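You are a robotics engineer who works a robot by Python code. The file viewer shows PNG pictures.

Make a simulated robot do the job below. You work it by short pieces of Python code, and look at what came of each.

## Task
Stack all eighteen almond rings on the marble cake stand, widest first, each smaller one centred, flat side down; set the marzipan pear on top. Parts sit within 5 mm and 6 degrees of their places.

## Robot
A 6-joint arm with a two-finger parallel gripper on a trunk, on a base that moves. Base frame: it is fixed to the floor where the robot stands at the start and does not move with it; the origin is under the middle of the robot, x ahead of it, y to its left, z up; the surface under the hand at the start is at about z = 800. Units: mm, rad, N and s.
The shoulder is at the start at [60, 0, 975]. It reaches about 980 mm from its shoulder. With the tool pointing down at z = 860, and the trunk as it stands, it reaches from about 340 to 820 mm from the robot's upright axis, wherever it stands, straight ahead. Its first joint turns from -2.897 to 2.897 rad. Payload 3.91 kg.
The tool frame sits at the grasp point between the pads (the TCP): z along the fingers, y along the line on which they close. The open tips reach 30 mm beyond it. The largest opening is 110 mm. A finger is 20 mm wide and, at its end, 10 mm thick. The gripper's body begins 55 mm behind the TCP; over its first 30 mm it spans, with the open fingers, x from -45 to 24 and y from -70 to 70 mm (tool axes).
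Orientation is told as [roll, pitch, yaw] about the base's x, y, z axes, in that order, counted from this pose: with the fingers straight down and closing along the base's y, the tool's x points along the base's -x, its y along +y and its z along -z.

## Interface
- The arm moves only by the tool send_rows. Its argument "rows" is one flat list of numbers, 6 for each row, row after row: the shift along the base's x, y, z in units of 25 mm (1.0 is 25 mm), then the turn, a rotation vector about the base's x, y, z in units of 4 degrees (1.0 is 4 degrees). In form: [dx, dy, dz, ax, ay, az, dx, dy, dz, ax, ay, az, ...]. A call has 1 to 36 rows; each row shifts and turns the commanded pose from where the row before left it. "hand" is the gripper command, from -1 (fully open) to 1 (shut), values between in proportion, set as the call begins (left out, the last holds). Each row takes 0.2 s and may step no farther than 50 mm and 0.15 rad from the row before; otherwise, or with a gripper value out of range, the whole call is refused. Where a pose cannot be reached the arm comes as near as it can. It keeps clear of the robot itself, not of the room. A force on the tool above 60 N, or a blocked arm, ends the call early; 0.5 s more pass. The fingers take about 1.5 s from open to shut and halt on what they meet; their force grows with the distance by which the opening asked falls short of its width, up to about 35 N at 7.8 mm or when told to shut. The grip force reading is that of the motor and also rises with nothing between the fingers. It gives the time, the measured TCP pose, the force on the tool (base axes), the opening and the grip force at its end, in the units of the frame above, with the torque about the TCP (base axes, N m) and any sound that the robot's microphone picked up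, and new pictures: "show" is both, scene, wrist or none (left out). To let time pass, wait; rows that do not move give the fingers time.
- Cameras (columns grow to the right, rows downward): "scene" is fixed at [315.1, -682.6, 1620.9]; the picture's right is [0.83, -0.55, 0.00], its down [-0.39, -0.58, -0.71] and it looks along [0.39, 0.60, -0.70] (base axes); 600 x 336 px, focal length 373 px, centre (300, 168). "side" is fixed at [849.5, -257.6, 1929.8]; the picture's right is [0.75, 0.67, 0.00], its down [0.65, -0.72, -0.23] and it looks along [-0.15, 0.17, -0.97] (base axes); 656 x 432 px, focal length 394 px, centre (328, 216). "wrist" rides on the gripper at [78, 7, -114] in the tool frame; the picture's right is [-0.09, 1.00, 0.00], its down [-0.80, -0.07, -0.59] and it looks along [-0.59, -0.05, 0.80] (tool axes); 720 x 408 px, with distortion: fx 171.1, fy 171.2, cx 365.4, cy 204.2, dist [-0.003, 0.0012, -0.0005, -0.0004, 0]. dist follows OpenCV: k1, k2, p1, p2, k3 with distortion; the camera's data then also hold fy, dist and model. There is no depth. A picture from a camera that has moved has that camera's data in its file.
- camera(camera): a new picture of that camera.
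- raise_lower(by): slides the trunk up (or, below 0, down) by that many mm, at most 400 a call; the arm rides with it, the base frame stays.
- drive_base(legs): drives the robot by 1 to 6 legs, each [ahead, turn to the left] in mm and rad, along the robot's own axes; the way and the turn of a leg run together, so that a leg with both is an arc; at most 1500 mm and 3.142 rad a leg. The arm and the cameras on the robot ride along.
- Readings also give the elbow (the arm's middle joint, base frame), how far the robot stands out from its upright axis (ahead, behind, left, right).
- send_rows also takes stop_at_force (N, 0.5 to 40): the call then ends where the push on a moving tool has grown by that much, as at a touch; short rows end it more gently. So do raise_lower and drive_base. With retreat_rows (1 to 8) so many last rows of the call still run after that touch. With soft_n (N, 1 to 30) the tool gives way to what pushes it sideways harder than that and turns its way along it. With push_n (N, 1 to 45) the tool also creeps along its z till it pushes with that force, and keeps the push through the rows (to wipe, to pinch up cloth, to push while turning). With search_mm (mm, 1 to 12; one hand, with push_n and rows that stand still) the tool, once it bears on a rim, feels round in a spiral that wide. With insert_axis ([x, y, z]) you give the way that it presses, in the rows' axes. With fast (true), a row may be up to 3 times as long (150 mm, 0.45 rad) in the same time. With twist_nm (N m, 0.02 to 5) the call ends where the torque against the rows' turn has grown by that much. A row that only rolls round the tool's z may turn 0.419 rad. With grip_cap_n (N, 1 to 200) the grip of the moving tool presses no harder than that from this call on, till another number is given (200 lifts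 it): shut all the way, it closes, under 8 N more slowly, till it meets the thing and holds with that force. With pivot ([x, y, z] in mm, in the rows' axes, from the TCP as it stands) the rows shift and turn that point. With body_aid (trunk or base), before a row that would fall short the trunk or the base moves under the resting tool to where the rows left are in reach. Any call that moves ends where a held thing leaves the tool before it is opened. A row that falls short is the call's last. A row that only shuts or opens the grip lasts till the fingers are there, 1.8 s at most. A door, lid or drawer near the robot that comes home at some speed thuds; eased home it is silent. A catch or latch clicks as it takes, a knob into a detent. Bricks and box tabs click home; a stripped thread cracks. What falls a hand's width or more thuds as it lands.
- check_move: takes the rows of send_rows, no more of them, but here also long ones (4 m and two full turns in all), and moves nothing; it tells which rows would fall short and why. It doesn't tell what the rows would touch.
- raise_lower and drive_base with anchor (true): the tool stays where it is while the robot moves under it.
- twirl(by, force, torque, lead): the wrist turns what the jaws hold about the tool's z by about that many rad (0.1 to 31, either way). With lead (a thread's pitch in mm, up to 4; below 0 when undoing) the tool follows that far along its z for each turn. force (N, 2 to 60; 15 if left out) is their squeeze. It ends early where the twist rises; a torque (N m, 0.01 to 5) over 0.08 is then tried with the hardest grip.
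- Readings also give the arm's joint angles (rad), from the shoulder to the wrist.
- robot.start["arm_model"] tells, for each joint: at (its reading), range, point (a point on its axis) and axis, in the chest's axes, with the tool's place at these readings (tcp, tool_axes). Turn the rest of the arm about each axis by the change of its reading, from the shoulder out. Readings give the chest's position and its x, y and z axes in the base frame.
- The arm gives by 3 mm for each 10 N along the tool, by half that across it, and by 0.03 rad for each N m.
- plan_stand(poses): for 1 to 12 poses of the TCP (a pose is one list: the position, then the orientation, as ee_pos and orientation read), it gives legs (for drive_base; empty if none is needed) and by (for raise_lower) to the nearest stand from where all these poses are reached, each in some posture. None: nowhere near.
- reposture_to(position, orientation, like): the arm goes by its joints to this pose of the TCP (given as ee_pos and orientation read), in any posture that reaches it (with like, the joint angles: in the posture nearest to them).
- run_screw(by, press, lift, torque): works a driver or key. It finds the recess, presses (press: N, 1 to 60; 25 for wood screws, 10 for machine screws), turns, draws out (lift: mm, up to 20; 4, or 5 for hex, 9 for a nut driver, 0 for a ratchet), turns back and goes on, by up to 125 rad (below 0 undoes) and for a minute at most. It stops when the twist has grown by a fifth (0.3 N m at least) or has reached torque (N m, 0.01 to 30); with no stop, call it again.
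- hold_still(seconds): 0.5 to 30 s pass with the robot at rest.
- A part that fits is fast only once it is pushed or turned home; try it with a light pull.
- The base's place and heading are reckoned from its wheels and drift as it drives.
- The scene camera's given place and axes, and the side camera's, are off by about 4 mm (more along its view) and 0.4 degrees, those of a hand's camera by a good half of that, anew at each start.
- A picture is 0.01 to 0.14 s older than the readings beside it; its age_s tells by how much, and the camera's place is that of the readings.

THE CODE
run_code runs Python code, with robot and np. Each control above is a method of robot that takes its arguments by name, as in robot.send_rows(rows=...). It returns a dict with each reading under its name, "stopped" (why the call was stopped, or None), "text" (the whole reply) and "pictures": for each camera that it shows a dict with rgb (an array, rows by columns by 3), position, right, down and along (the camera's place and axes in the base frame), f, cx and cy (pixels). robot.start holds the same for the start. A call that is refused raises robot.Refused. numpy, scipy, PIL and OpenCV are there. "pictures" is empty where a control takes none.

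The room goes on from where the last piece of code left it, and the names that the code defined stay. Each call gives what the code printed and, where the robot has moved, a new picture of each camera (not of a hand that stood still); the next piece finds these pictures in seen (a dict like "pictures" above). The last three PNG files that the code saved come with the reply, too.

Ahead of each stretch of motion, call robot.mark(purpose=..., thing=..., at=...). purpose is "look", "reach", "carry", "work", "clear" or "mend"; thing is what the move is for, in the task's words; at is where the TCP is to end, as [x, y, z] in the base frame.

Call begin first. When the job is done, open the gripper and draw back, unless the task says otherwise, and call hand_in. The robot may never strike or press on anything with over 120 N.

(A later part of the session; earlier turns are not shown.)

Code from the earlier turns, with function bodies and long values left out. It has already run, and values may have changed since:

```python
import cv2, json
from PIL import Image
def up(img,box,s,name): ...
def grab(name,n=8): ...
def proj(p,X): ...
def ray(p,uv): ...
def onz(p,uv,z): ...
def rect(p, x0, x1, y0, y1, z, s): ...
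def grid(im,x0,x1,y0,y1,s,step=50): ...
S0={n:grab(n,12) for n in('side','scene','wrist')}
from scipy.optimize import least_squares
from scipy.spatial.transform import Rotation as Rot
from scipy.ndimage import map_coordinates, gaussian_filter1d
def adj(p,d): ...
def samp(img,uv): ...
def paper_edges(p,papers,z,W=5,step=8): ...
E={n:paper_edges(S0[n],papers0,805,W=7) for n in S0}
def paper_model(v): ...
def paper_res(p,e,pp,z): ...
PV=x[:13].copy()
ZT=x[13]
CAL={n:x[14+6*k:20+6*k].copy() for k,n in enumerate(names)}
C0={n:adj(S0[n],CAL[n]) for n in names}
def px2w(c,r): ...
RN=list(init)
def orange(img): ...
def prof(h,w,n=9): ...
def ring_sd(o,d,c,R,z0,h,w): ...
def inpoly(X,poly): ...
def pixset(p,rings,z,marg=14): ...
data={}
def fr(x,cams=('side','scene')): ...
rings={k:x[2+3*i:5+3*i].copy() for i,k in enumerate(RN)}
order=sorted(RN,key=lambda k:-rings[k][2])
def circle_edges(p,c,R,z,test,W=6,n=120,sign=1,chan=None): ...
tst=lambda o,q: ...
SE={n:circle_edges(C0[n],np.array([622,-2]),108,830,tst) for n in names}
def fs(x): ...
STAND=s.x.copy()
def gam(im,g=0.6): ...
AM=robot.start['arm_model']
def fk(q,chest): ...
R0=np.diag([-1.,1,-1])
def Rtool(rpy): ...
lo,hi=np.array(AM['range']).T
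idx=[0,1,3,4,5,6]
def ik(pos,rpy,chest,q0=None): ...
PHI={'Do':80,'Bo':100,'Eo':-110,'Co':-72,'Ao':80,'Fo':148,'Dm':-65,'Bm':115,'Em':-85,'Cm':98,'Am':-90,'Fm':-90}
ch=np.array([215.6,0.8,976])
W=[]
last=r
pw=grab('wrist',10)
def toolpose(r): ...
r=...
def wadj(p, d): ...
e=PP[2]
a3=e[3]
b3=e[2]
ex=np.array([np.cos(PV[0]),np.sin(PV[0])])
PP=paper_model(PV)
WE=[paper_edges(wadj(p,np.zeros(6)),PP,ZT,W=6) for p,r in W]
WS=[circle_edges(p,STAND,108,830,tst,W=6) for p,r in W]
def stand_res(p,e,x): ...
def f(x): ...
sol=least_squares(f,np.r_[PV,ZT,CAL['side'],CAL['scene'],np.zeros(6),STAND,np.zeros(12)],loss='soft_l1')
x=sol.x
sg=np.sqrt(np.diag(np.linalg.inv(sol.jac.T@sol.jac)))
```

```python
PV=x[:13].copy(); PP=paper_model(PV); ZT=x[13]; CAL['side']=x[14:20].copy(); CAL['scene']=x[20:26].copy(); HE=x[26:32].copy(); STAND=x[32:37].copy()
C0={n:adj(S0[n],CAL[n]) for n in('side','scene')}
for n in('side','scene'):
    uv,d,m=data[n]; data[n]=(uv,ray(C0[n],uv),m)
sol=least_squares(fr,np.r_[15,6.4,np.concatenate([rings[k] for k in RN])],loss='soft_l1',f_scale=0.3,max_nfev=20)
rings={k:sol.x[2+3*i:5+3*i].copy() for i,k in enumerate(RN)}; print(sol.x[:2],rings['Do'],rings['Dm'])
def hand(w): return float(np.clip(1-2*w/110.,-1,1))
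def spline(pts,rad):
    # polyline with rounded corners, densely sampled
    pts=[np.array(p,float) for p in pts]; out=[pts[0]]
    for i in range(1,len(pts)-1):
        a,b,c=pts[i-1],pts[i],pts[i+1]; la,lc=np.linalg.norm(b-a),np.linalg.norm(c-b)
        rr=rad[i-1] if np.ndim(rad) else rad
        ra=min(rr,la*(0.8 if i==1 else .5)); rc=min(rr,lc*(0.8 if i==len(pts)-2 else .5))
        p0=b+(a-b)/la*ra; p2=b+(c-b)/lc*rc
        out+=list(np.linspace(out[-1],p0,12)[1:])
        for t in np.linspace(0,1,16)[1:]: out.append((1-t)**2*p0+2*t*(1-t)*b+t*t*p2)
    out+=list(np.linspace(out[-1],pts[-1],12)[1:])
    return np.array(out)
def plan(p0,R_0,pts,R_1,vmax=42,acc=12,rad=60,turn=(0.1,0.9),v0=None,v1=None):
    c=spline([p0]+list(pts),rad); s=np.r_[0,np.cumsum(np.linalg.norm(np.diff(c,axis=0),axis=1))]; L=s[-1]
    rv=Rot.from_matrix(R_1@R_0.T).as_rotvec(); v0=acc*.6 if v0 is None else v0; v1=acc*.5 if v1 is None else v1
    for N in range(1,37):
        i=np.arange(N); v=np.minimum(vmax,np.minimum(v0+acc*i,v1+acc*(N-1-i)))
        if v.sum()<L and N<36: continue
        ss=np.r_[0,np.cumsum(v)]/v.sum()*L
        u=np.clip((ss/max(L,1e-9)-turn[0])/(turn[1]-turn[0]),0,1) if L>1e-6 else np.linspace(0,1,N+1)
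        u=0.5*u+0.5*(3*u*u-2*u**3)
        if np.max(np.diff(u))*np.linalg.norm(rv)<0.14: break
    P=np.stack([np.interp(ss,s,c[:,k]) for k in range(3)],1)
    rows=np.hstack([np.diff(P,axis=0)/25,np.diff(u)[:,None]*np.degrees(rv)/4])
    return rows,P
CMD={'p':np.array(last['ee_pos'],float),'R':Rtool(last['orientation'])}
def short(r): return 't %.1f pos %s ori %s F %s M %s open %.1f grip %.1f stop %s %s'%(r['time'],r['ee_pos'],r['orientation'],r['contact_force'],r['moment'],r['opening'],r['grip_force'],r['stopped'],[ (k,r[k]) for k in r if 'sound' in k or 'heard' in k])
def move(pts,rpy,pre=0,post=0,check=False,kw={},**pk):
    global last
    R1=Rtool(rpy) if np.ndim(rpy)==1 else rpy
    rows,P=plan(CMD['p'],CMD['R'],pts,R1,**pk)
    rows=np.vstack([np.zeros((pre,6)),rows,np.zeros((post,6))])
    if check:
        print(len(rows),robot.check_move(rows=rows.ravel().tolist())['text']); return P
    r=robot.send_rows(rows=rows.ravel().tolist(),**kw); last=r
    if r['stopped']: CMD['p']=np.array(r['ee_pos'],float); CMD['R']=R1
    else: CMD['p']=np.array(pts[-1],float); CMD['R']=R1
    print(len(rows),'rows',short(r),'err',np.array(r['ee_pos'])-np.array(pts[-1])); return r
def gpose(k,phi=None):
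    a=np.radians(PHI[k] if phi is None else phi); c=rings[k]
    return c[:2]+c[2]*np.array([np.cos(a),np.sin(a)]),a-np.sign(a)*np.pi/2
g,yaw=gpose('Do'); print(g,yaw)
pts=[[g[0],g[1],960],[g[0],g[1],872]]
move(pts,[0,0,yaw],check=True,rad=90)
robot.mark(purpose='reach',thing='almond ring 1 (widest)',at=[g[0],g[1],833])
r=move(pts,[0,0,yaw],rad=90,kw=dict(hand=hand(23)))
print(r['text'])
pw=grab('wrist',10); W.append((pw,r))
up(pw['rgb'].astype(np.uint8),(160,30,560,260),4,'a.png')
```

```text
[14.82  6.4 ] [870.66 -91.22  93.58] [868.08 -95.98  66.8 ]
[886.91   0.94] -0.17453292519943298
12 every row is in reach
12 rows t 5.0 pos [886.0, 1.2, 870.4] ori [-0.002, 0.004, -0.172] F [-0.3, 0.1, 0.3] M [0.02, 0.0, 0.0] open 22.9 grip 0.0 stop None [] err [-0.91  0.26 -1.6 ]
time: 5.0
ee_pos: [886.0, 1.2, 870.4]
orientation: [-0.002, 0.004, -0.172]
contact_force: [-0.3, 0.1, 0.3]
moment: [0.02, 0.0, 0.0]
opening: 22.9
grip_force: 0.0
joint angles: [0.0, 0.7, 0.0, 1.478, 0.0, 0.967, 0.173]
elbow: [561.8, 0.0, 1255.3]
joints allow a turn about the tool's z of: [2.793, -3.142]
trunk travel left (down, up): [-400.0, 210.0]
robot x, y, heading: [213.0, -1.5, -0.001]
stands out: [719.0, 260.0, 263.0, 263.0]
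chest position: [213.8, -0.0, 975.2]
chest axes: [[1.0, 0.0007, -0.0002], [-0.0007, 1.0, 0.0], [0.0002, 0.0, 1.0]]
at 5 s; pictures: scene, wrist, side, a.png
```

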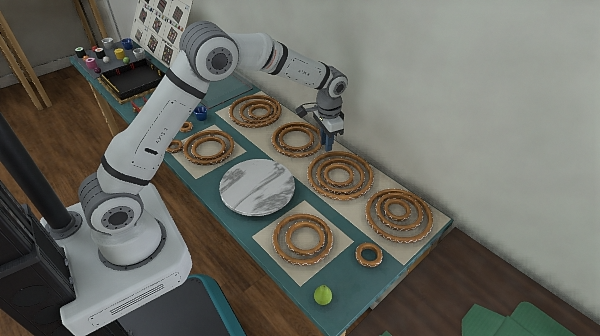

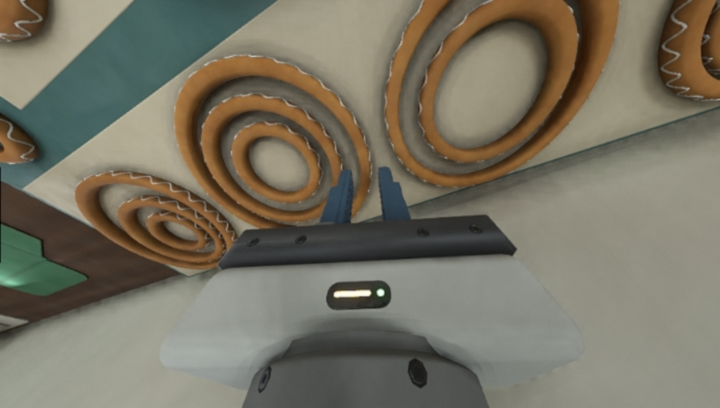

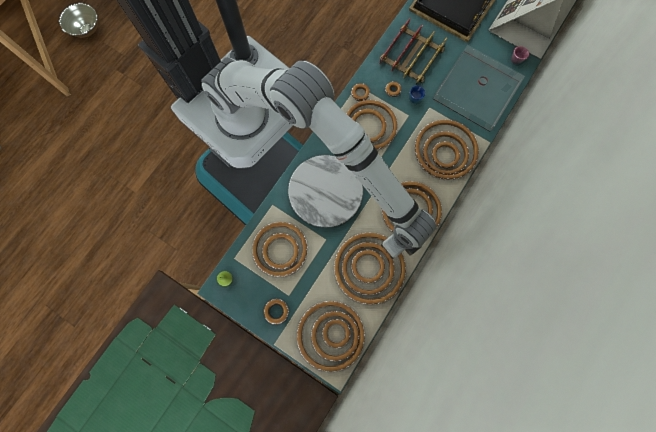

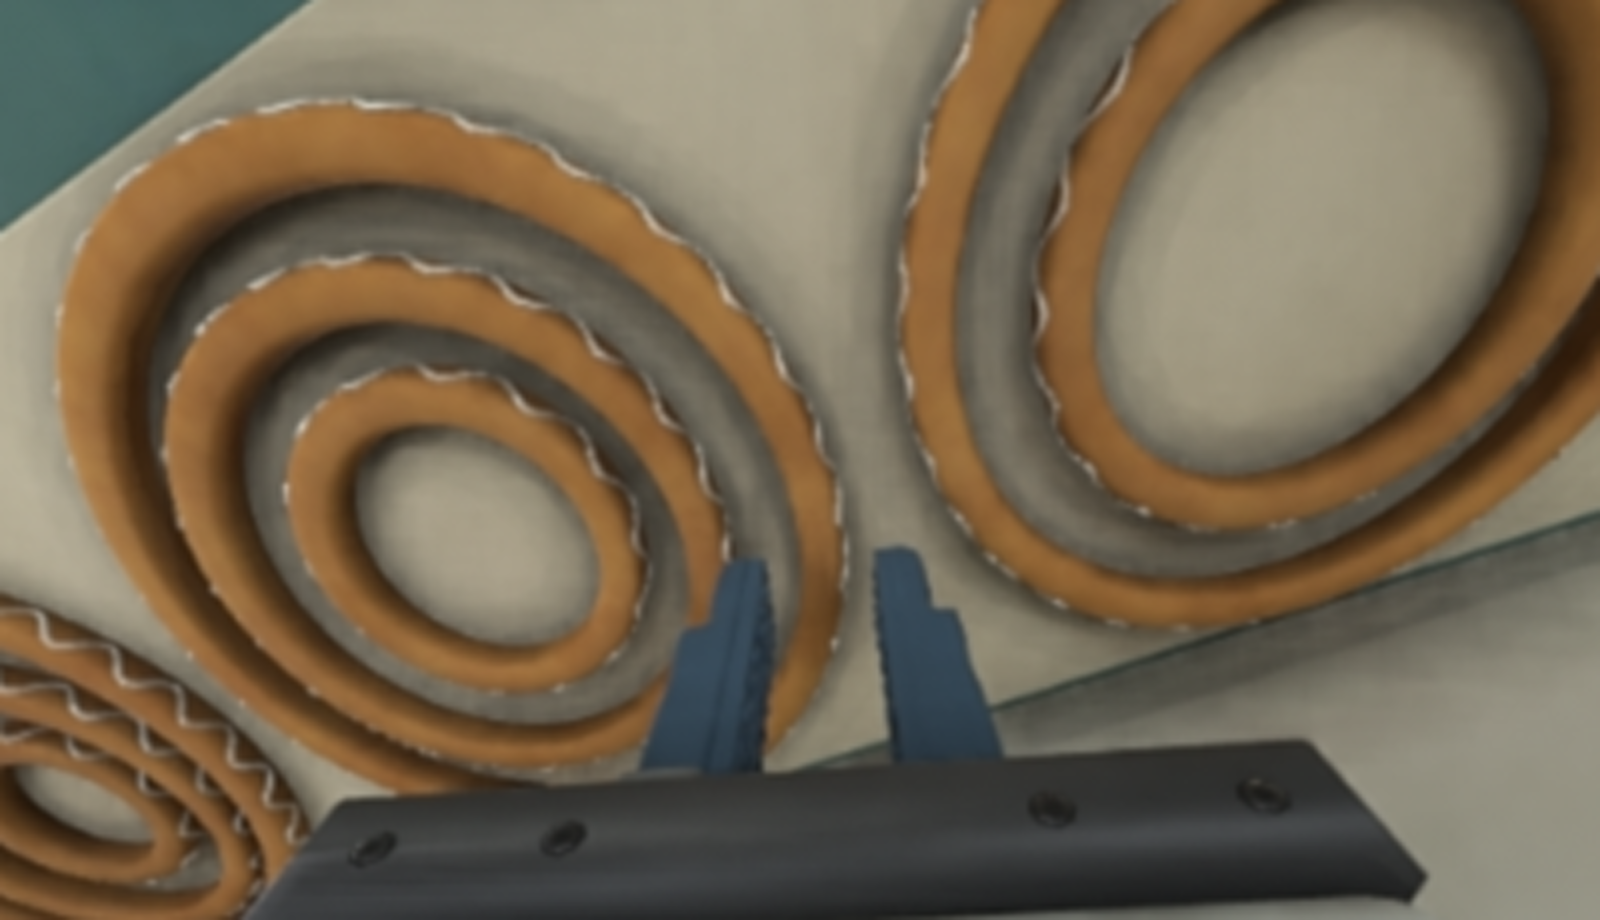

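```python
def profile(pr,n=40):
    a,h,hc,n1,n2=pr; t=np.linspace(0,2*np.pi,n,endpoint=False); c,s=np.cos(t),np.sin(t)
    e=np.where(s>=0,2/n1,2/n2)
    return a*np.sign(c)*np.abs(c)**e, hc+np.where(s>=0,h-hc,hc)*np.sign(s)*np.abs(s)**e
PR=np.array([6.6,15,6.5,2.6,4.])
def sil(p,c,R,th,side,pr=None,Rm=None):
    # c: centre of the ring's underside; returns silhouette point, outward normal in the picture
    pr=PR if pr is None else pr; dr,dz=profile(pr,64)
    Rm=np.eye(3) if Rm is None else Rm
    e=np.stack([np.cos(th),np.sin(th),0*th],1)@Rm.T; t=np.stack([-np.sin(th),np.cos(th),0*th],1)@Rm.T; ez=Rm[:,2]
    M=c+R*e+ez*pr[1]/2; v=M-p['position']; N=np.cross(t,v); N/=np.linalg.norm(N,axis=1,keepdims=True)
    N*=np.sign((N*e).sum(1))[:,None]*np.asarray(side)[...,None]
    X=c+(R+dr)[None,:,None]*e[:,None,:]+dz[None,:,None]*ez
    D=X-p['position']; sc=(D*N[:,None,:]).sum(2)/np.linalg.norm(D,axis=2)
    w=np.exp((sc-sc.max(1,keepdims=True))*np.linalg.norm(v,axis=1,keepdims=True)/0.03); w/=w.sum(1,keepdims=True)
    Xs=(X*w[...,None]).sum(1)
    u=proj(p,Xs); tg=proj(p,Xs+t*.5)-u; tg/=np.linalg.norm(tg,axis=1,keepdims=True); nn=np.stack([-tg[:,1],tg[:,0]],1)
    du=proj(p,Xs+N*.5)-u; nn*=np.sign((nn*du).sum(1))[:,None]
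    return u,nn,Xs,np.abs((N*e).sum(1))
def ring_edges(p,c,R,Wd=4,n=None,Rm=None,pr=None,sides=(1,-1),bgmax=0.13):
    img=p['rgb'].astype(np.float32); n=n or int(np.clip(R*1.6,48,130)); out=[]
    th=np.linspace(0,2*np.pi,n,endpoint=False); s=np.arange(-Wd-3,Wd+3.01,.25)
    for side in sides:
        u,nn,Xs,q=sil(p,c,R,th,np.full(n,side),pr,Rm)
        ok=((Xs-p['position'])@p['along']>20)&(u[:,0]>6)&(u[:,0]<img.shape[1]-7)&(u[:,1]>5)&(u[:,1]<img.shape[0]-7)&(q>0.3)
        for i in np.nonzero(ok)[0]:
            col=samp(img,u[i]+s[:,None]*nn[i]); o=orange(col)
            g=-np.gradient(gaussian_filter1d(o,2)); k=12+np.argmax(g[12:-12]*np.exp(-.5*(s[12:-12]/(Wd*1.2))**2))
            oi,oo=o[k-10:k-6].mean(),o[k+7:k+11].mean(); ci,co=col[k-10:k-6].mean(0),col[k+7:k+11].mean(0)
            if oi<0.19 or oo>bgmax: continue
            if co[2]-co[1]>6 and co[2]-co[0]>15: continue          # blue finger
            if co.mean()<70 and abs(co[0]-co[1])<9 and co[2]>=co[0]-2: continue  # black body
            # edge where the mix of the two colours is half, by chroma that is linear in the mix
            k0=oo; lin=(col[:,0]-col[:,2])-k0*(col.sum(1)+10); seg=lin[k-9:k+10]; top=np.mean(lin[k-8:k-4])
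            if top<12: continue
            j=np.nonzero((seg[:-1]>=top/2)&(seg[1:]<top/2))[0]
            if len(j)==0: continue
            j=j[-1]; s0=s[k-9+j]+.25*(seg[j]-top/2)/(seg[j]-seg[j+1])
            white=col[k-6:k+6,2].max()>max(ci[2],co[2])+12
            out.append((th[i],side,*(u[i]+s0*nn[i]),0.35 if white else 1))
    return np.array(out).reshape(-1,5)
def ring_res(p,e,c,R,pr=None,Rm=None):
    if len(e)==0: return np.zeros(0)
    u,nn,_,_=sil(p,c,R,e[:,0],e[:,1],pr,Rm)
    return ((e[:,2:4]-u)*nn).sum(1)*e[:,4]
def draw(p,items,box,s,name,pts=()):
    x0,y0,x1,y1=box
    im=cv2.resize(np.clip(p['rgb'],0,255).astype(np.uint8)[y0:y1,x0:x1],None,fx=s,fy=s,interpolation=cv2.INTER_CUBIC)
    T=lambda u:(int(round((u[0]-x0+.5)*s-.5)),int(round((u[1]-y0+.5)*s-.5)))
    for c,R,Rm,e,colr in items:
        th=np.linspace(0,2*np.pi,120,endpoint=False)
        for side in(1,-1):
            u,_,Xs,_=sil(p,c,R,th,np.full(120,side),None,Rm)
            for a,X in zip(u,Xs):
                if (X-p['position'])@p['along']>10 and np.abs(a).max()<3000: cv2.circle(im,T(a),1,colr,-1)
        if e is not None:
            for a in e: cv2.circle(im,T(a[2:4]),2,(255,0,0),1)
    for u in pts: cv2.drawMarker(im,T(u),(255,0,255),cv2.MARKER_CROSS,10,1)
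    Image.fromarray(im).save(name)
q=wadj(W[2][0],HE); it=[]
for k in('Do','Dm','Di','Co','Cm'):
    c=np.r_[rings[k][:2],ZT]; e=ring_edges(q,c,rings[k][2]); it.append((c,rings[k][2],None,e,(0,255,255))); rr=ring_res(q,e,c,rings[k][2]); print(k,len(e),rr.mean(),rr.std())
t,R=toolpose(W[2][1])
tips=[proj(q,t+R@np.array([xx,yy,30])) for xx in(10,-10) for yy in(-21.45,-11.45,11.45,21.45)]
draw(q,it,(160,0,640,240),3,'a.png',tips)
draw(q,[],(310,155,420,230),12,'b.png',tips)
up(W[2][0]['rgb'].astype(np.uint8),(630,0,720,120),8,'c.png')
```

```text
Do 165 -0.16934525604642028 1.7048799562540724
Dm 154 -0.7335393836823834 1.1807303319526679
Di 120 -0.5771055950732727 1.243465643781963
Co 176 -0.5770940412353162 1.1235999212621335
Cm 143 -0.7614746433195928 0.8563155533446685
at 5 s; pictures: a.png, b.png, c.png
```

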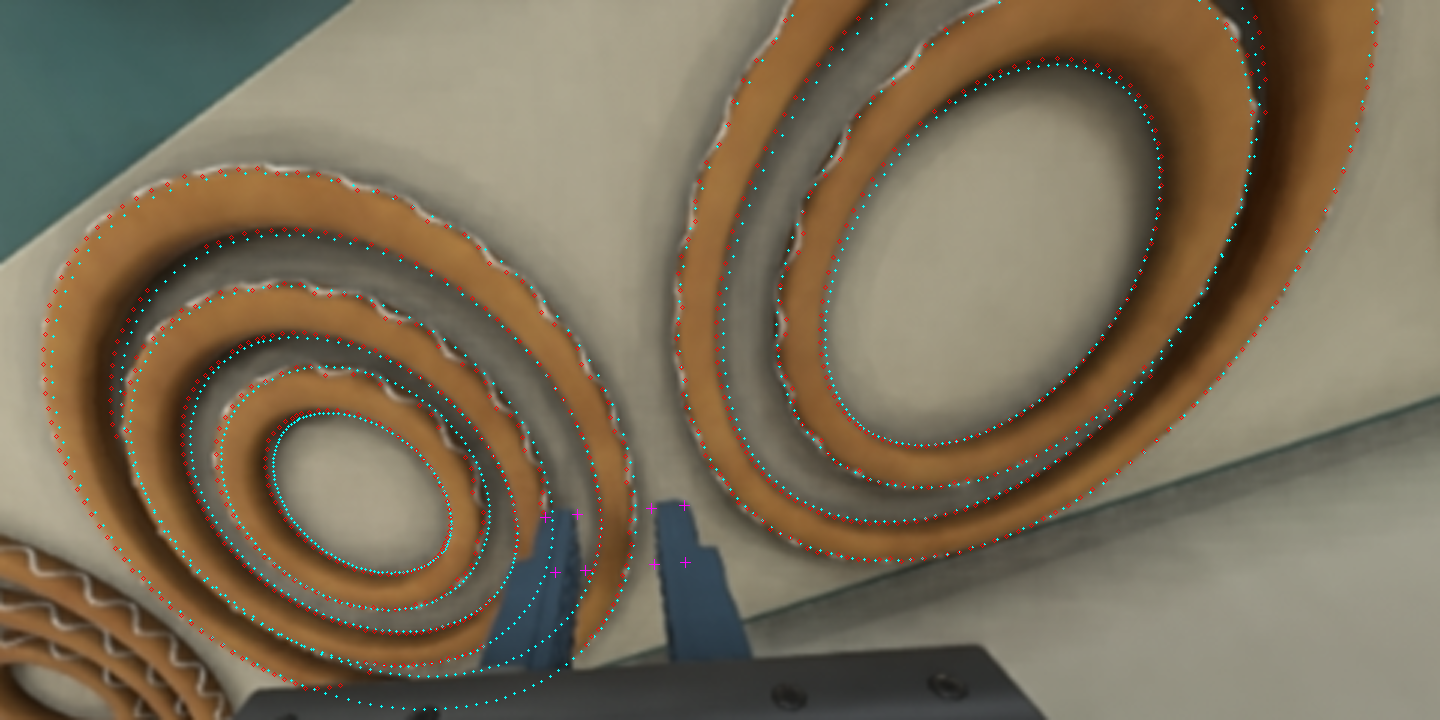

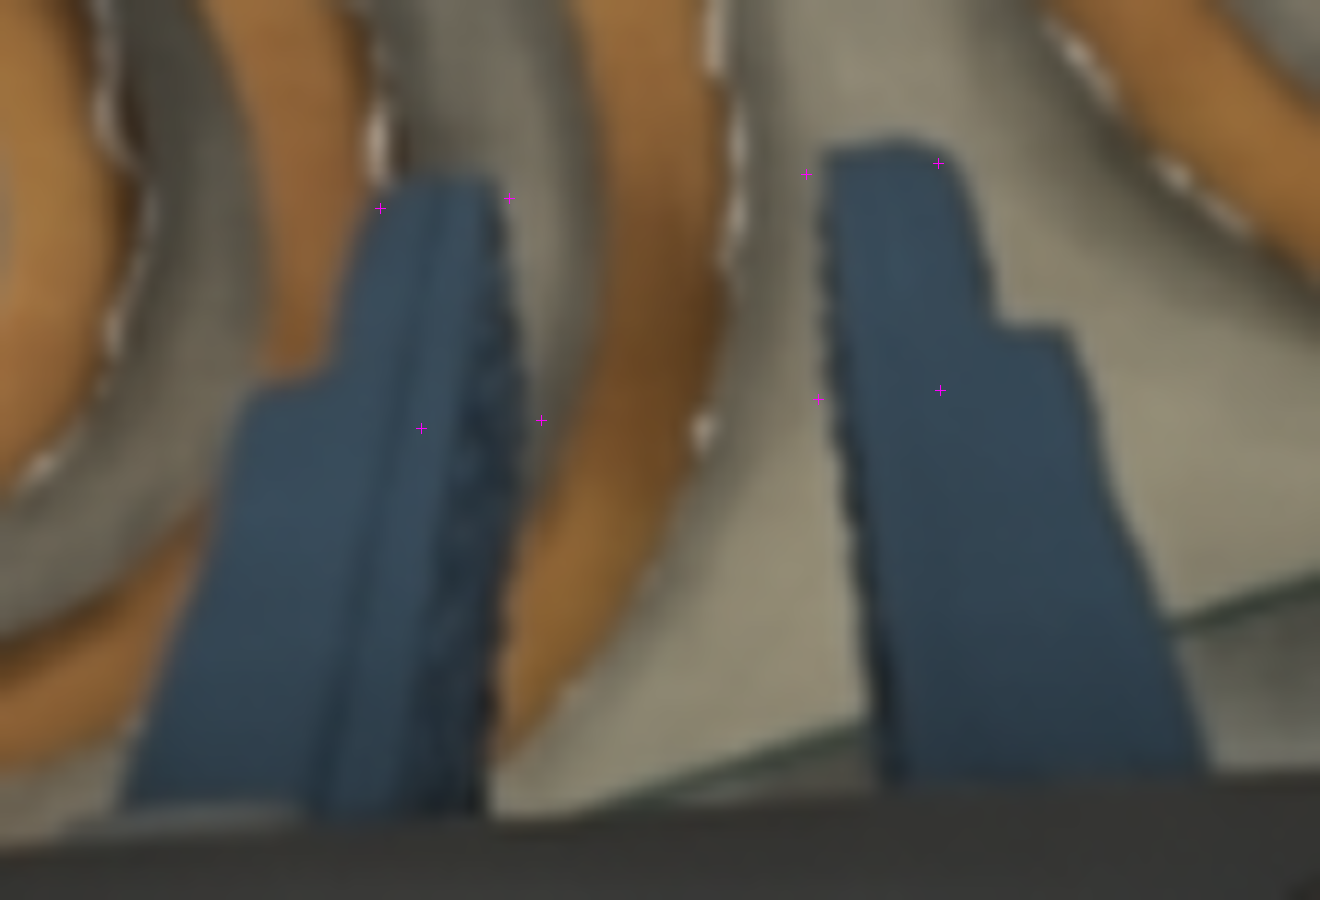

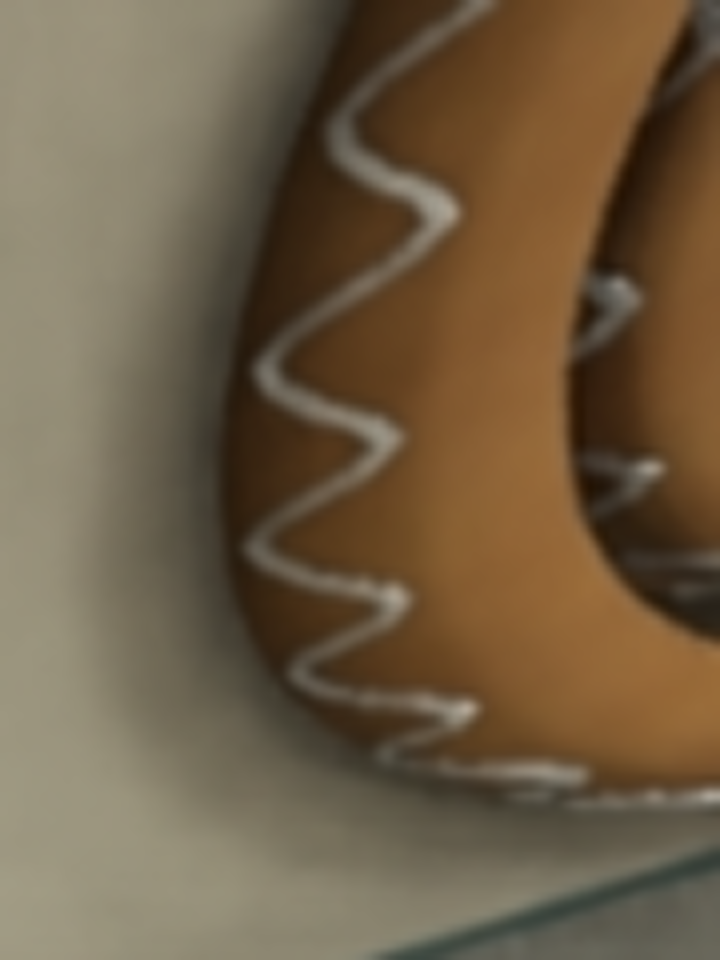

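```python
import time
def tst2(o,q): return (o[1]-o[0]>10 and o[1]-o[2]>-4 and abs(o[1]-o[2])<12 and q[0]>95 and abs(q[0]-q[2])<16)
VIEWS=[]
def addview(p,kind,present,tag,stand=True,Wd=3):
    q=wadj(p,HE) if kind=='wrist' else adj(p,CAL[kind])
    if tag=='w0': q=adj(q,np.array([4,1,-.4,0,0,0]))
    v=dict(p=p,kind=kind,tag=tag,pe=paper_edges(q,PP,ZT,W=6),se=circle_edges(q,STAND,108,STAND[3],tst2,W=4) if stand else np.zeros((0,3)),re={})
    if kind=='wrist':
        for k in present:
            e=ring_edges(q,np.r_[rings[k][:2],ZT],rings[k][2],Wd=Wd,n=48)
            if len(e)>15: v['re'][k]=e
    VIEWS.append(v); return v
for n in('side','scene'): addview(S0[n],n,[],n)
for i in range(3): v=addview(W[i][0],'wrist',RN if i else [],'w%d'%i); print(len(v['pe']),len(v['se']),{k:len(e) for k,e in v['re'].items()})
def bundle(extra=None,nfev=12):
    global PV,PP,ZT,HE,STAND,PR
    ks=sorted({k for v in VIEWS for k in v['re']}); wv=[v for v in VIEWS if v['kind']=='wrist']
    x0=np.r_[PV,ZT,CAL['side'],CAL['scene'],HE,STAND,PR,np.concatenate([rings[k] for k in ks]),np.concatenate([v.get('dd',np.zeros(6)) for v in wv])]
    o=42+3*len(ks); cache={}
    def f(x):
        pp=paper_model(x[:13]); z=x[13]; st=x[32:37]; pr=x[37:42]; r=[]; j=0
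        for vi,v in enumerate(VIEWS):
            if v['kind']=='wrist':
                dd=x[o+6*j:o+6+6*j]; j+=1; q=adj(wadj(v['p'],x[26:32]),dd); key=(x[26:32].tobytes(),dd.tobytes())
                r+=[dd[:3]/(np.array([4,4,.5]) if v['tag']=='w0' else .3),dd[3:]/(np.array([.05,.05,.3]) if v['tag']=='w0' else .04)]
            else:
                d=x[14:20] if v['kind']=='side' else x[20:26]; q=adj(v['p'],d); r+=[d[:3]/4,d[3:]/.4]
            if len(v['pe']): r.append(paper_res(q,v['pe'],pp,z)/.4)
            if len(v['se']): r.append(stand_res(q,v['se'],st)/.5)
            for k,e in v['re'].items():
                c=x[42+3*ks.index(k):45+3*ks.index(k)]; kk=(vi,k,key,c.tobytes(),z,pr.tobytes())
                if kk not in cache: cache[kk]=ring_res(q,e,np.r_[c[:2],z],c[2],pr)/.8
                r.append(cache[kk])
        r+=[x[26:29]/2,x[29:32]/.25,[(z-800)/10,(x[11]-106)/5],(pr-[6.6,15,6.5,2.6,4])/[2,3,1.5,.7,1]]
        if extra: r.append(extra(x))
        return np.concatenate(r)
    sol=least_squares(f,x0,loss='soft_l1',max_nfev=nfev,x_scale='jac'); x=sol.x
    sg=np.sqrt(np.diag(np.linalg.inv(sol.jac.T@sol.jac)))
    PV=x[:13].copy(); PP=paper_model(PV); ZT=x[13]; CAL['side']=x[14:20].copy(); CAL['scene']=x[20:26].copy(); HE=x[26:32].copy(); STAND=x[32:37].copy(); PR=x[37:42].copy()
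    for i,k in enumerate(ks): rings[k]=x[42+3*i:45+3*i].copy()
    for j,v in enumerate(wv): v['dd']=x[o+6*j:o+6+6*j].copy(); print(v['tag'],v['dd'])
    print('ZT',ZT,sg[13],'\nHE',HE,sg[26:32],'\nSTAND',STAND,sg[32:37],'\nPR',PR,'\n',CAL,PV,np.std(sol.fun))
t0=time.time(); bundle(); print(time.time()-t0)
for k in order: print(k,rings[k])
q=wadj(W[1][0],HE); t,R=toolpose(W[1][1])
tips=[proj(q,t+R@np.array([xx,yy,30])) for xx in(10,-10) for yy in(-65,-55,55,65)]
draw(q,[],(275,160,325,210),14,'a.png',tips); draw(q,[],(410,150,460,200),14,'b.png',tips)
Image.fromarray(np.hstack([np.array(Image.open('a.png')),np.array(Image.open('b.png'))])).save('c.png')
```

```text
159 76 {}
216 84 {'Do': 77, 'Dm': 55, 'Di': 46, 'Bo': 61, 'Bm': 51, 'Bi': 75, 'Eo': 46, 'Em': 33, 'Ei': 42, 'Co': 87, 'Cm': 84, 'Ao': 67, 'Am': 83, 'Fo': 81, 'Fm': 77, 's3': 84, 's1': 49}
68 0 {'Do': 59, 'Dm': 66, 'Di': 94, 'Eo': 48, 'Em': 47, 'Ei': 54, 'Co': 64, 'Cm': 80}
w0 [ 4.09  0.96 -0.22 -0.01 -0.01  0.  ]
w1 [-0.09 -0.02  0.53  0.    0.02 -0.01]
w2 [ 0.1   0.02 -0.34  0.   -0.01  0.01]
ZT 799.4846142147582 2.216950679814282 
HE [ 1.92 -0.39 -1.06 -0.08  0.02 -0.08] [2.6  1.81 2.06 0.07 0.09 0.13] 
STAND [628.19  -9.01 108.08 828.84   8.84] [1.88 2.53 0.27 2.21 0.71] 
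PR [ 6.09 14.51  6.58  2.69  3.53] 
 {'side': array([ 1.25, -5.25, -4.5 ,  0.26, -0.51, -0.2 ]), 'scene': array([ 2.29, -2.33,  0.04, -0.43, -0.32, -0.34]), 'wrist': array([-0.  ,  1.39,  0.51, -0.11, -0.22,  0.16])} [   0.15  574.41  244.62   95.46   95.8   643.2  -221.38   95.1    95.59  852.03   12.63  105.92  426.3 ] 0.5031846161260244
16.929136991500854
Do [870.15 -92.03  93.98]
Bo [812.53 339.97  89.64]
Eo [ 909.46 -303.01   84.94]
Co [853.17 118.54  80.74]
Ao [586.83 246.17  76.  ]
Fo [ 642.65 -221.91   71.02]
Dm [867.69 -96.49  66.94]
Bm [819.3  326.9   63.29]
Em [ 918.68 -295.79   57.9 ]
Cm [850.81 122.72  53.62]
Am [583.64 239.03  49.09]
Fm [ 648.68 -225.07   44.27]
Di [863.68 -92.77  40.01]
Bi [822.02 322.74  35.29]
Ei [ 917.1  -288.28   30.91]
s3 [ 753.99 -355.73   25.76]
s2 [491.65 310.96  21.94]
s1 [561.98 388.47  17.12]
at 5 s; pictures: a.png, b.png, c.png
```

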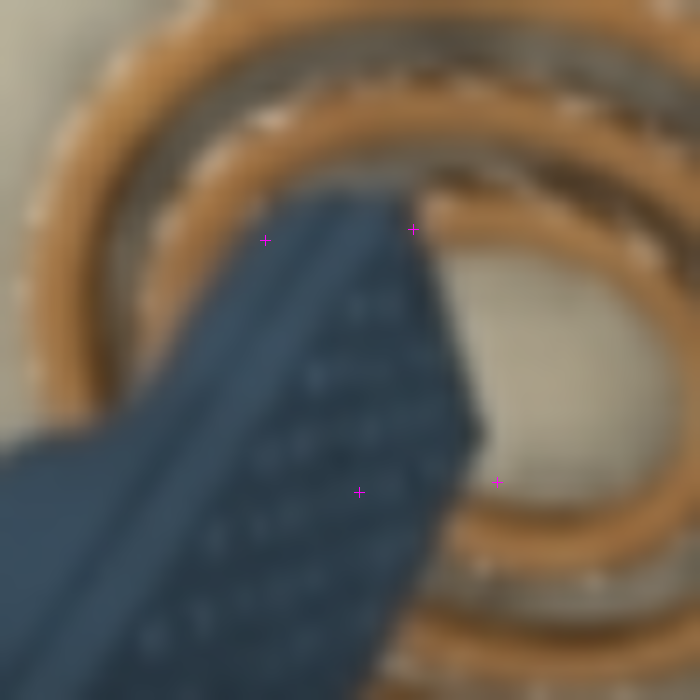

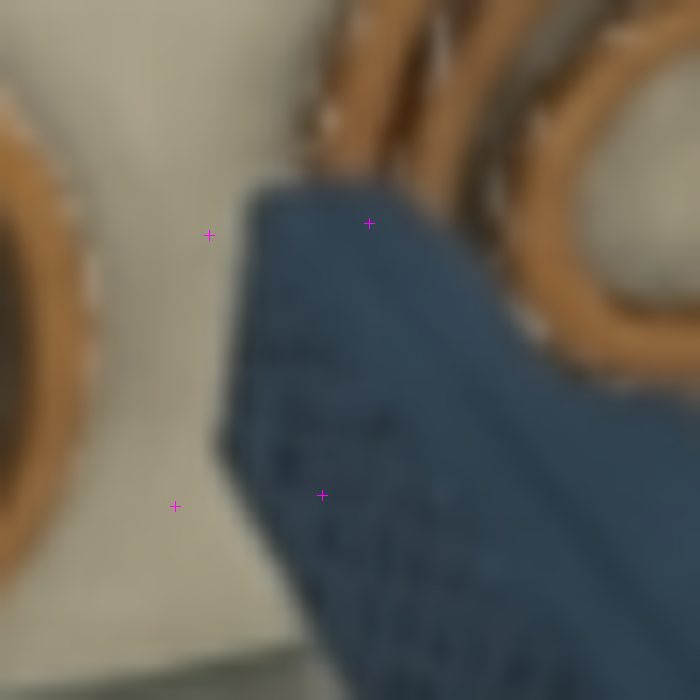

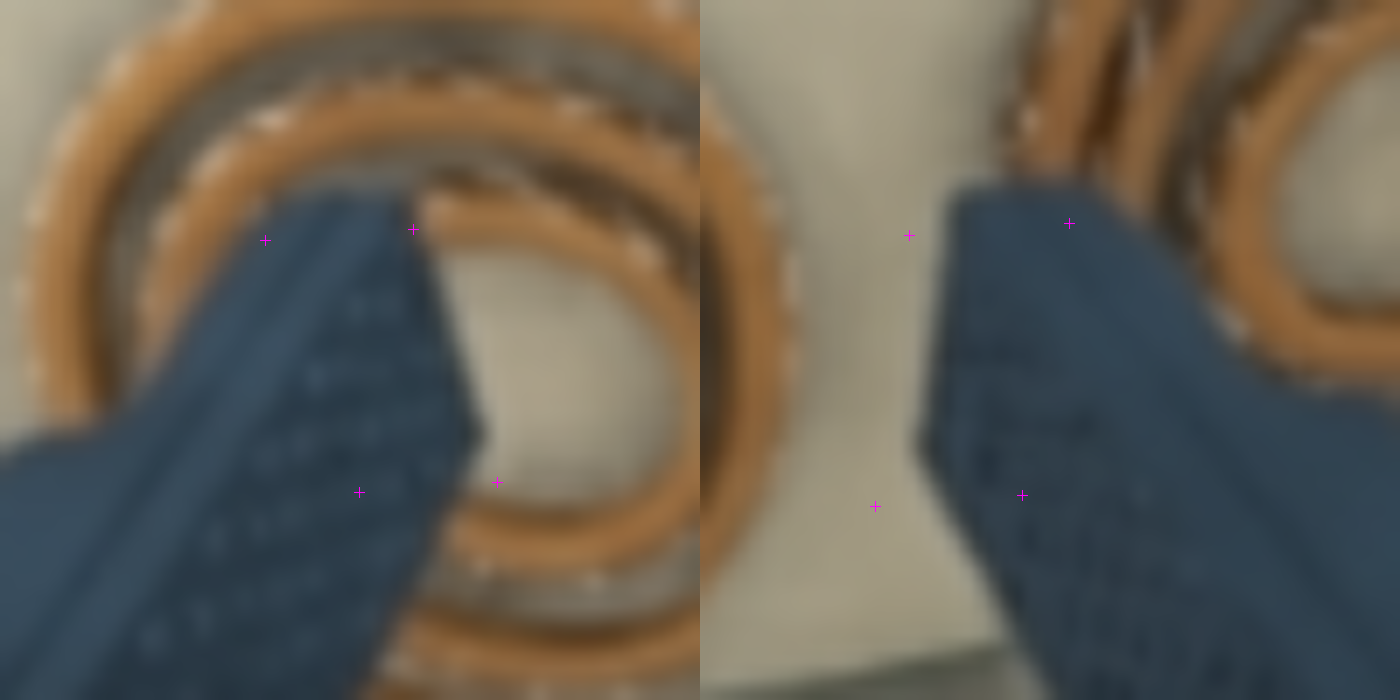

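```python
TIP=[(1,(10,-1),(303.2,172.9)),(1,(-10,-1),(309.3,190.6)),(1,(10,1),(427.4,162.8)),(1,(-10,1),(424.9,181.3)),(2,(10,-1),(350.9,169.4)),(2,(10,1),(378.2,167.0))]
for p,r in W:
    t,R=toolpose(r); print(R.T@(p['position']-t))
def tipres(he,dl,hw):
    out=[]
    for i,(xx,sg),uv in TIP:
        p,r=W[i]; t,R=toolpose(r); q=wadj(p,he)
        out.append(proj(q,t+R@np.array([np.sign(xx)*hw,sg*(r['opening']/2+dl),30]))-uv)
    return np.concatenate(out)
s=least_squares(lambda v:np.r_[tipres(np.r_[v[:3],HE[3:]],v[3],v[4])],np.r_[HE[:3],1,10]); print(s.x,s.fun)
bundle(extra=lambda x:tipres(x[26:32],s.x[3],s.x[4])/0.4)
print(tipres(HE,s.x[3],s.x[4]))
for k in('Do','Dm','Co'): print(k,rings[k])
```

```text
[  77.1    5.8 -112.5]
[  77.4    5.8 -112.2]
[  77.38    4.98 -114.  ]
[1.23 2.37 0.84 1.04 9.11] [-0.02  0.58 -0.52 -0.27 -0.26  0.79 -0.22  0.38  0.46 -0.84  0.52 -0.66]
w0 [ 4.64  1.69 -0.46 -0.01 -0.01  0.  ]
w1 [-0.   -0.02  0.34  0.    0.01 -0.01]
w2 [-0.04  0.03 -0.09  0.   -0.01  0.01]
ZT 800.2736037581224 0.7863399315933493 
HE [ 1.45  2.34  0.76 -0.1  -0.09  0.07] [0.28 0.33 0.6  0.07 0.07 0.11] 
STAND [631.33  -9.6  107.87 829.61   8.86] [0.5  0.54 0.22 0.84 0.7 ] 
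PR [ 6.07 14.43  6.56  2.71  3.61] 
 {'side': array([ 1.94, -5.15, -5.13,  0.21, -0.57, -0.39]), 'scene': array([ 3.37, -0.53, -0.76, -0.43, -0.35, -0.53]), 'wrist': array([-0.  ,  1.39,  0.51, -0.11, -0.22,  0.16])} [   0.14  578.52  243.71   95.27   95.61  645.63 -221.62   94.94   95.43  855.12   11.31  106.    425.5 ] 0.5085711195273683
[ 0.06  0.78 -0.39 -0.11 -0.27  0.61 -0.18  0.21  0.46 -0.79  0.5  -0.69]
Do [872.62 -93.33  93.82]
Dm [870.14 -97.76  66.83]
Co [856.35 116.92  80.59]
at 5 s; pictures: none, as the robot has not moved
```

```python
c=robot.camera(camera='wrist'); print(c.keys()); print(c['text'])
p=c['pictures']['wrist']; print(p['position'],W[2][0]['position'])
def camM(p):
    M=np.stack([p['right'],p['down'],p['along']],1); U,_,Vt=np.linalg.svd(M); return U@Vt
for p,r in W:
    t,R=toolpose(r); print(r['orientation'],np.degrees(Rot.from_matrix((R.T@camM(p))@(R0.T@camM(W[0][0])).T).as_rotvec()))
    pf,Rf,_=fk(r['joint angles'],np.array(r['chest position'])); print(' fk',pf,t,Rf.T@(p['position']-pf))
print(seen['wrist']['position'])
```

```text
dict_keys(['stopped', 'text', 'taken', 'pictures'])
taken
[811.1  19.5 984.7] [811.1  19.5 984.7]
[0.0, 0.0, 0.0] [0. 0. 0.]
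 fk [ 484.53   75.19 1123.21] [ 484.1   75.3 1122.8] [  77.46    5.94 -112.13]
[0.0, 0.0, 0.0] [ 0.01  0.01 -0.04]
 fk [ 697.93   74.99 1122.41] [ 699.7   76.5 1122.3] [  75.56    7.34 -112.13]
[-0.002, 0.004, -0.172] [ 0.   -0.07  0.02]
 fk [884.98   0.02 871.89] [886.    1.2 870.4] [  76.51    6.43 -112.55]
[811.1  19.5 984.7]
at 5 s; pictures: none, as the robot has not moved
```

```python
MCT=R0.T@camM(W[0][0]); OCT=np.array([77.3,5.8,-112.4])
def toolcam(p):
    R=camM(p)@MCT.T; return p['position']-R@OCT,R
def tipres(he,dl,hw):
    out=[]
    for i,(xx,sg),uv in TIP:
        p,r=W[i]; t,R=toolcam(p); q=wadj(p,he)
        out.append(proj(q,t+R@np.array([np.sign(xx)*hw,sg*(r['opening']/2+dl),30]))-uv)
    return np.concatenate(out)
s=least_squares(lambda v:np.r_[tipres(np.r_[v[:3],HE[3:]],v[3],v[4])],np.r_[HE[:3],1,10]); print(s.x,s.fun); TIPP=s.x[3:].copy()
bundle(extra=lambda x:tipres(x[26:32],*TIPP)/0.4)
def fitring(q,c0,R,z0,free='xy',iters=2,Wd=4,sides=(1,-1),bgmax=0.13,Rp=None):
    v=np.r_[c0[:2],z0,R,0,0].astype(float); ix={'xy':[0,1],'xyR':[0,1,3],'xyz':[0,1,2],'xyzt':[0,1,2,4,5],'xyt':[0,1,4,5]}[free]
    RM=lambda v:Rot.from_rotvec([np.radians(v[4]),np.radians(v[5]),0]).as_matrix()
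    for it in range(iters):
        e=ring_edges(q,v[:3],v[3],Wd=Wd if it==0 else 2.5,Rm=RM(v),sides=sides,bgmax=bgmax)
        def g(y):
            w=v.copy(); w[ix]=y; return ring_res(q,e,w[:3],w[3],None,RM(w))
        s=least_squares(g,v[ix],loss='soft_l1',f_scale=.5); v[ix]=s.x
    sg=np.sqrt(np.diag(np.linalg.pinv(s.jac.T@s.jac)))*np.std(s.fun)
    return v,e,np.std(s.fun),sg,RM(v)
q=wadj(W[2][0],HE); t,R=toolcam(W[2][0]); print('tool',t,CMD['p'])
for k in('Do','Dm'):
    v,e,sd,sg,_=fitring(q,rings[k],rings[k][2],ZT,'xyR'); print(k,v,len(e),sd,sg,rings[k])
    m=np.abs((np.degrees(e[:,0])-PHI['Do']+180)%360-180)<20; rr=ring_res(q,e,v[:3],v[3]); print('  local',[(int(a),round(float(np.median(rr[m&(e[:,1]==a)])),2)) for a in(1,-1) if (m&(e[:,1]==a)).any()])
print(gpose('Do'))
```

```text
[1.19 2.3  1.41 0.86 9.34] [ 0.25  0.27 -0.04 -0.11  0.09 -0.02  0.1   0.13 -0.2  -0.19 -0.19 -0.08]
w0 [ 4.62  1.5  -0.46 -0.01 -0.01 -0.  ]
w1 [-0.02 -0.06  0.33  0.    0.02 -0.01]
w2 [-0.02  0.08 -0.08  0.   -0.01  0.01]
ZT 799.966333365942 0.7584165463149438 
HE [ 1.14  2.33  1.19 -0.09 -0.07  0.04] [0.25 0.26 0.55 0.07 0.07 0.1 ] 
STAND [631.54 -10.01 107.86 829.29   8.85] [0.46 0.51 0.22 0.81 0.7 ] 
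PR [ 6.07 14.41  6.56  2.71  3.63] 
 {'side': array([ 2.18, -5.2 , -5.44,  0.2 , -0.58, -0.35]), 'scene': array([ 3.99, -1.  , -0.98, -0.44, -0.34, -0.5 ]), 'wrist': array([-0.  ,  1.39,  0.51, -0.11, -0.22,  0.16])} [   0.14  578.58  243.22   95.26   95.59  645.97 -222.02   94.93   95.43  855.32   10.99  106.    425.46] 0.5034900428099477
tool [885.91   0.36 872.09] [886.91   0.94 872.  ]
Do [872.71 -93.72 799.97  93.85   0.     0.  ] 163 0.45123838490565965 [0.09 0.06 0.07] [872.86 -93.6   93.81]
  local [(1, -0.19), (-1, -0.11)]
Dm [870.28 -98.27 799.97  66.97   0.     0.  ] 152 0.48699189631778267 [0.08 0.08 0.06] [870.38 -98.04  66.82]
  local [(1, -0.49), (-1, -0.14)]
(array([889.15,  -1.22]), np.float64(-0.17453292519943298))
at 5 s; pictures: none, as the robot has not moved
```

```python
rings['Do']=np.array([872.75,-93.7,93.83])
g,yaw=gpose('Do'); off=CMD['p']-t
robot.mark(purpose='reach',thing='almond ring 1 (widest)',at=[g[0],g[1],832])
tg=np.r_[g,832]+off
r=move([[tg[0],tg[1],tg[2]+22],tg],[0,0,yaw],rad=8,vmax=10,acc=5,kw=dict(stop_at_force=6))
if not r['stopped']:
    pw=grab('wrist',6); print(toolcam(pw)[0])
    up(pw['rgb'].astype(np.uint8),(290,130,440,230),8,'a.png')
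    r=robot.send_rows(rows=[0]*6,hand=1,grip_cap_n=20); print(r['text']); last=r
    pw=grab('wrist',6); up(pw['rgb'].astype(np.uint8),(290,130,440,230),8,'b.png')
```

```text
6 rows t 7.1 pos [889.6, -1.0, 832.1] ori [-0.002, 0.006, -0.172] F [0.2, -0.6, -0.3] M [-0.03, -0.01, -0.01] open 22.9 grip 0.1 stop None [] err [-0.44 -0.29  0.19]
[889.24  -0.05 832.72]
time: 8.2
ee_pos: [890.3, -0.8, 829.5]
orientation: [0.0, 0.006, -0.172]
contact_force: [0.3, -0.8, 0.2]
mean force: [0.14, 0.17, 0.0]
moment: [0.13, -0.01, -0.02]
opening: 13.0
grip_force: 20.5
joint angles: [0.003, 0.761, 0.0, 1.487, 0.002, 0.897, 0.168]
elbow: [577.2, 0.5, 1238.8]
joints allow a turn about the tool's z of: [2.793, -3.142]
trunk travel left (down, up): [-400.0, 210.0]
robot x, y, heading: [213.0, -1.5, -0.001]
stands out: [722.0, 260.0, 263.0, 263.0]
chest position: [213.9, -0.1, 975.2]
chest axes: [[1.0, 0.0008, -0.0003], [-0.0008, 1.0, 0.0], [0.0003, 0.0, 1.0]]
at 8 s; pictures: scene, wrist, side, a.png, b.png
```

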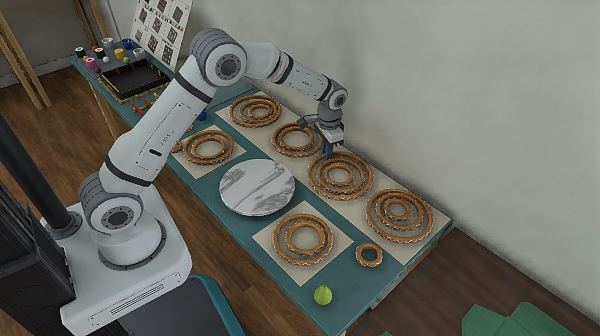

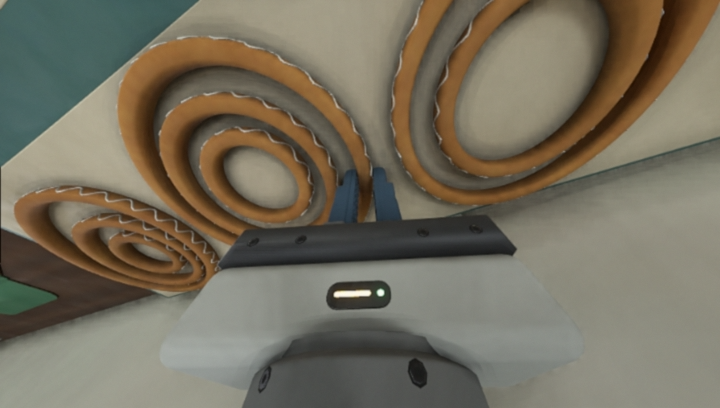

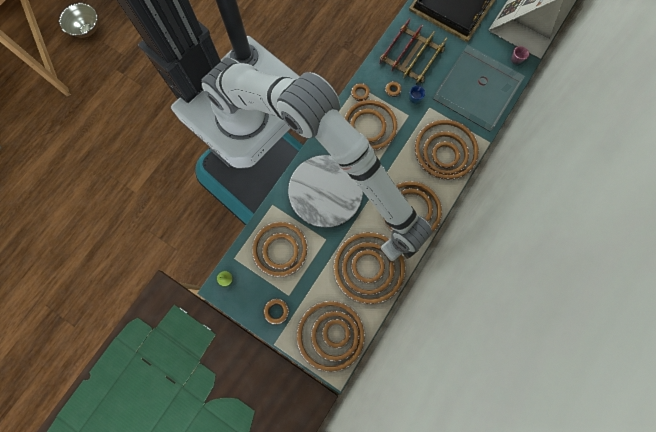

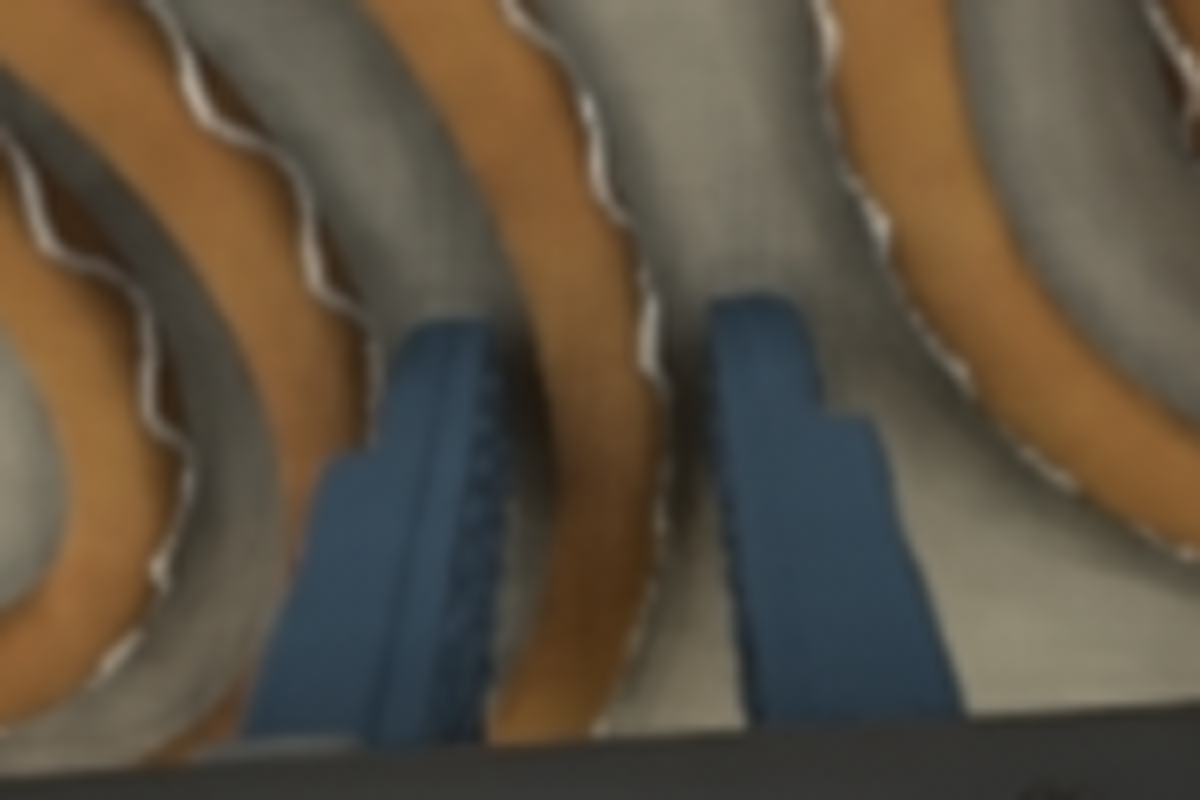

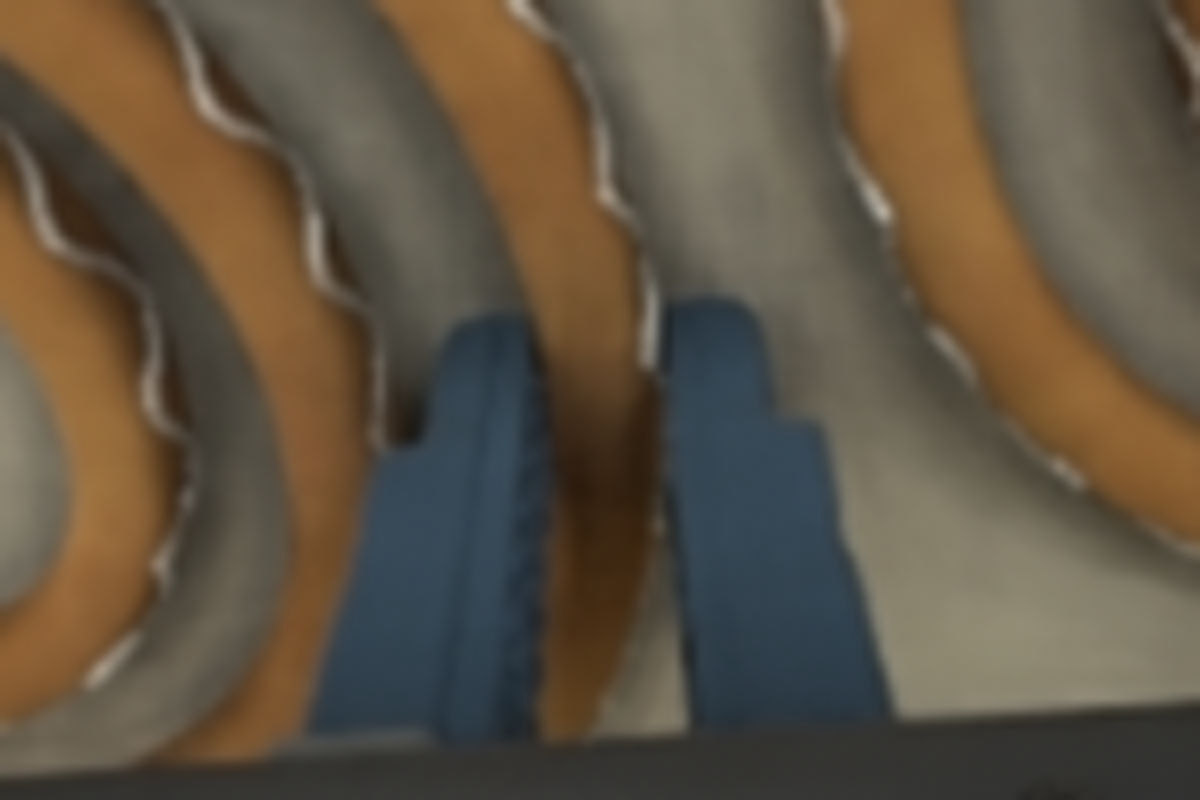

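```python
t,R=toolcam(pw); print('tool',t,CMD['p'])
q=wadj(pw,HE); v,e,sd,sg,Rm=fitring(q,rings['Do'],rings['Do'][2],ZT,'xyzt'); print(v,sd,sg, R.T@(v[:3]-t))
robot.mark(purpose='carry',thing='almond ring 1 (widest)',at=[648,82,861])
r=move([CMD['p']+[0,0,40]],[0,0,yaw],vmax=20,acc=7)
pw=grab('wrist',6); q=wadj(pw,HE); t,R=toolcam(pw); print('tool',t)
v,e,sd,sg,Rm=fitring(q,v,rings['Do'][2],v[2]+40,'xyzt',Wd=6,iters=3); print(v,len(e),sd,sg,R.T@(v[:3]-t))
draw(q,[(v[:3],v[3],Rm,e,(0,255,255))],(80,0,480,250),3,'a.png')
```

```text
tool [888.75  -0.01 830.88] [890.04  -0.71 831.91]
[870.87 -92.42 799.48  93.83   0.3    0.04] 0.6157749169716248 [0.1  0.16 0.28 0.14 0.15] [  1.67 -94.07  31.5 ]
5 rows t 9.7 pos [889.4, -1.4, 871.1] ori [0.003, 0.005, -0.172] F [0.0, -0.4, -1.8] M [0.09, -0.01, 0.01] open 12.9 grip 20.0 stop None [] err [-0.64 -0.69 -0.81]
tool [889.56  -1.46 871.9 ]
[871.59 -93.61 839.86  93.83   0.26   0.29] 139 0.8040818514858108 [0.11 0.19 0.43 0.19 0.31] [  1.93 -93.86  32.03]
at 10 s; pictures: scene, wrist, side, a.png
```

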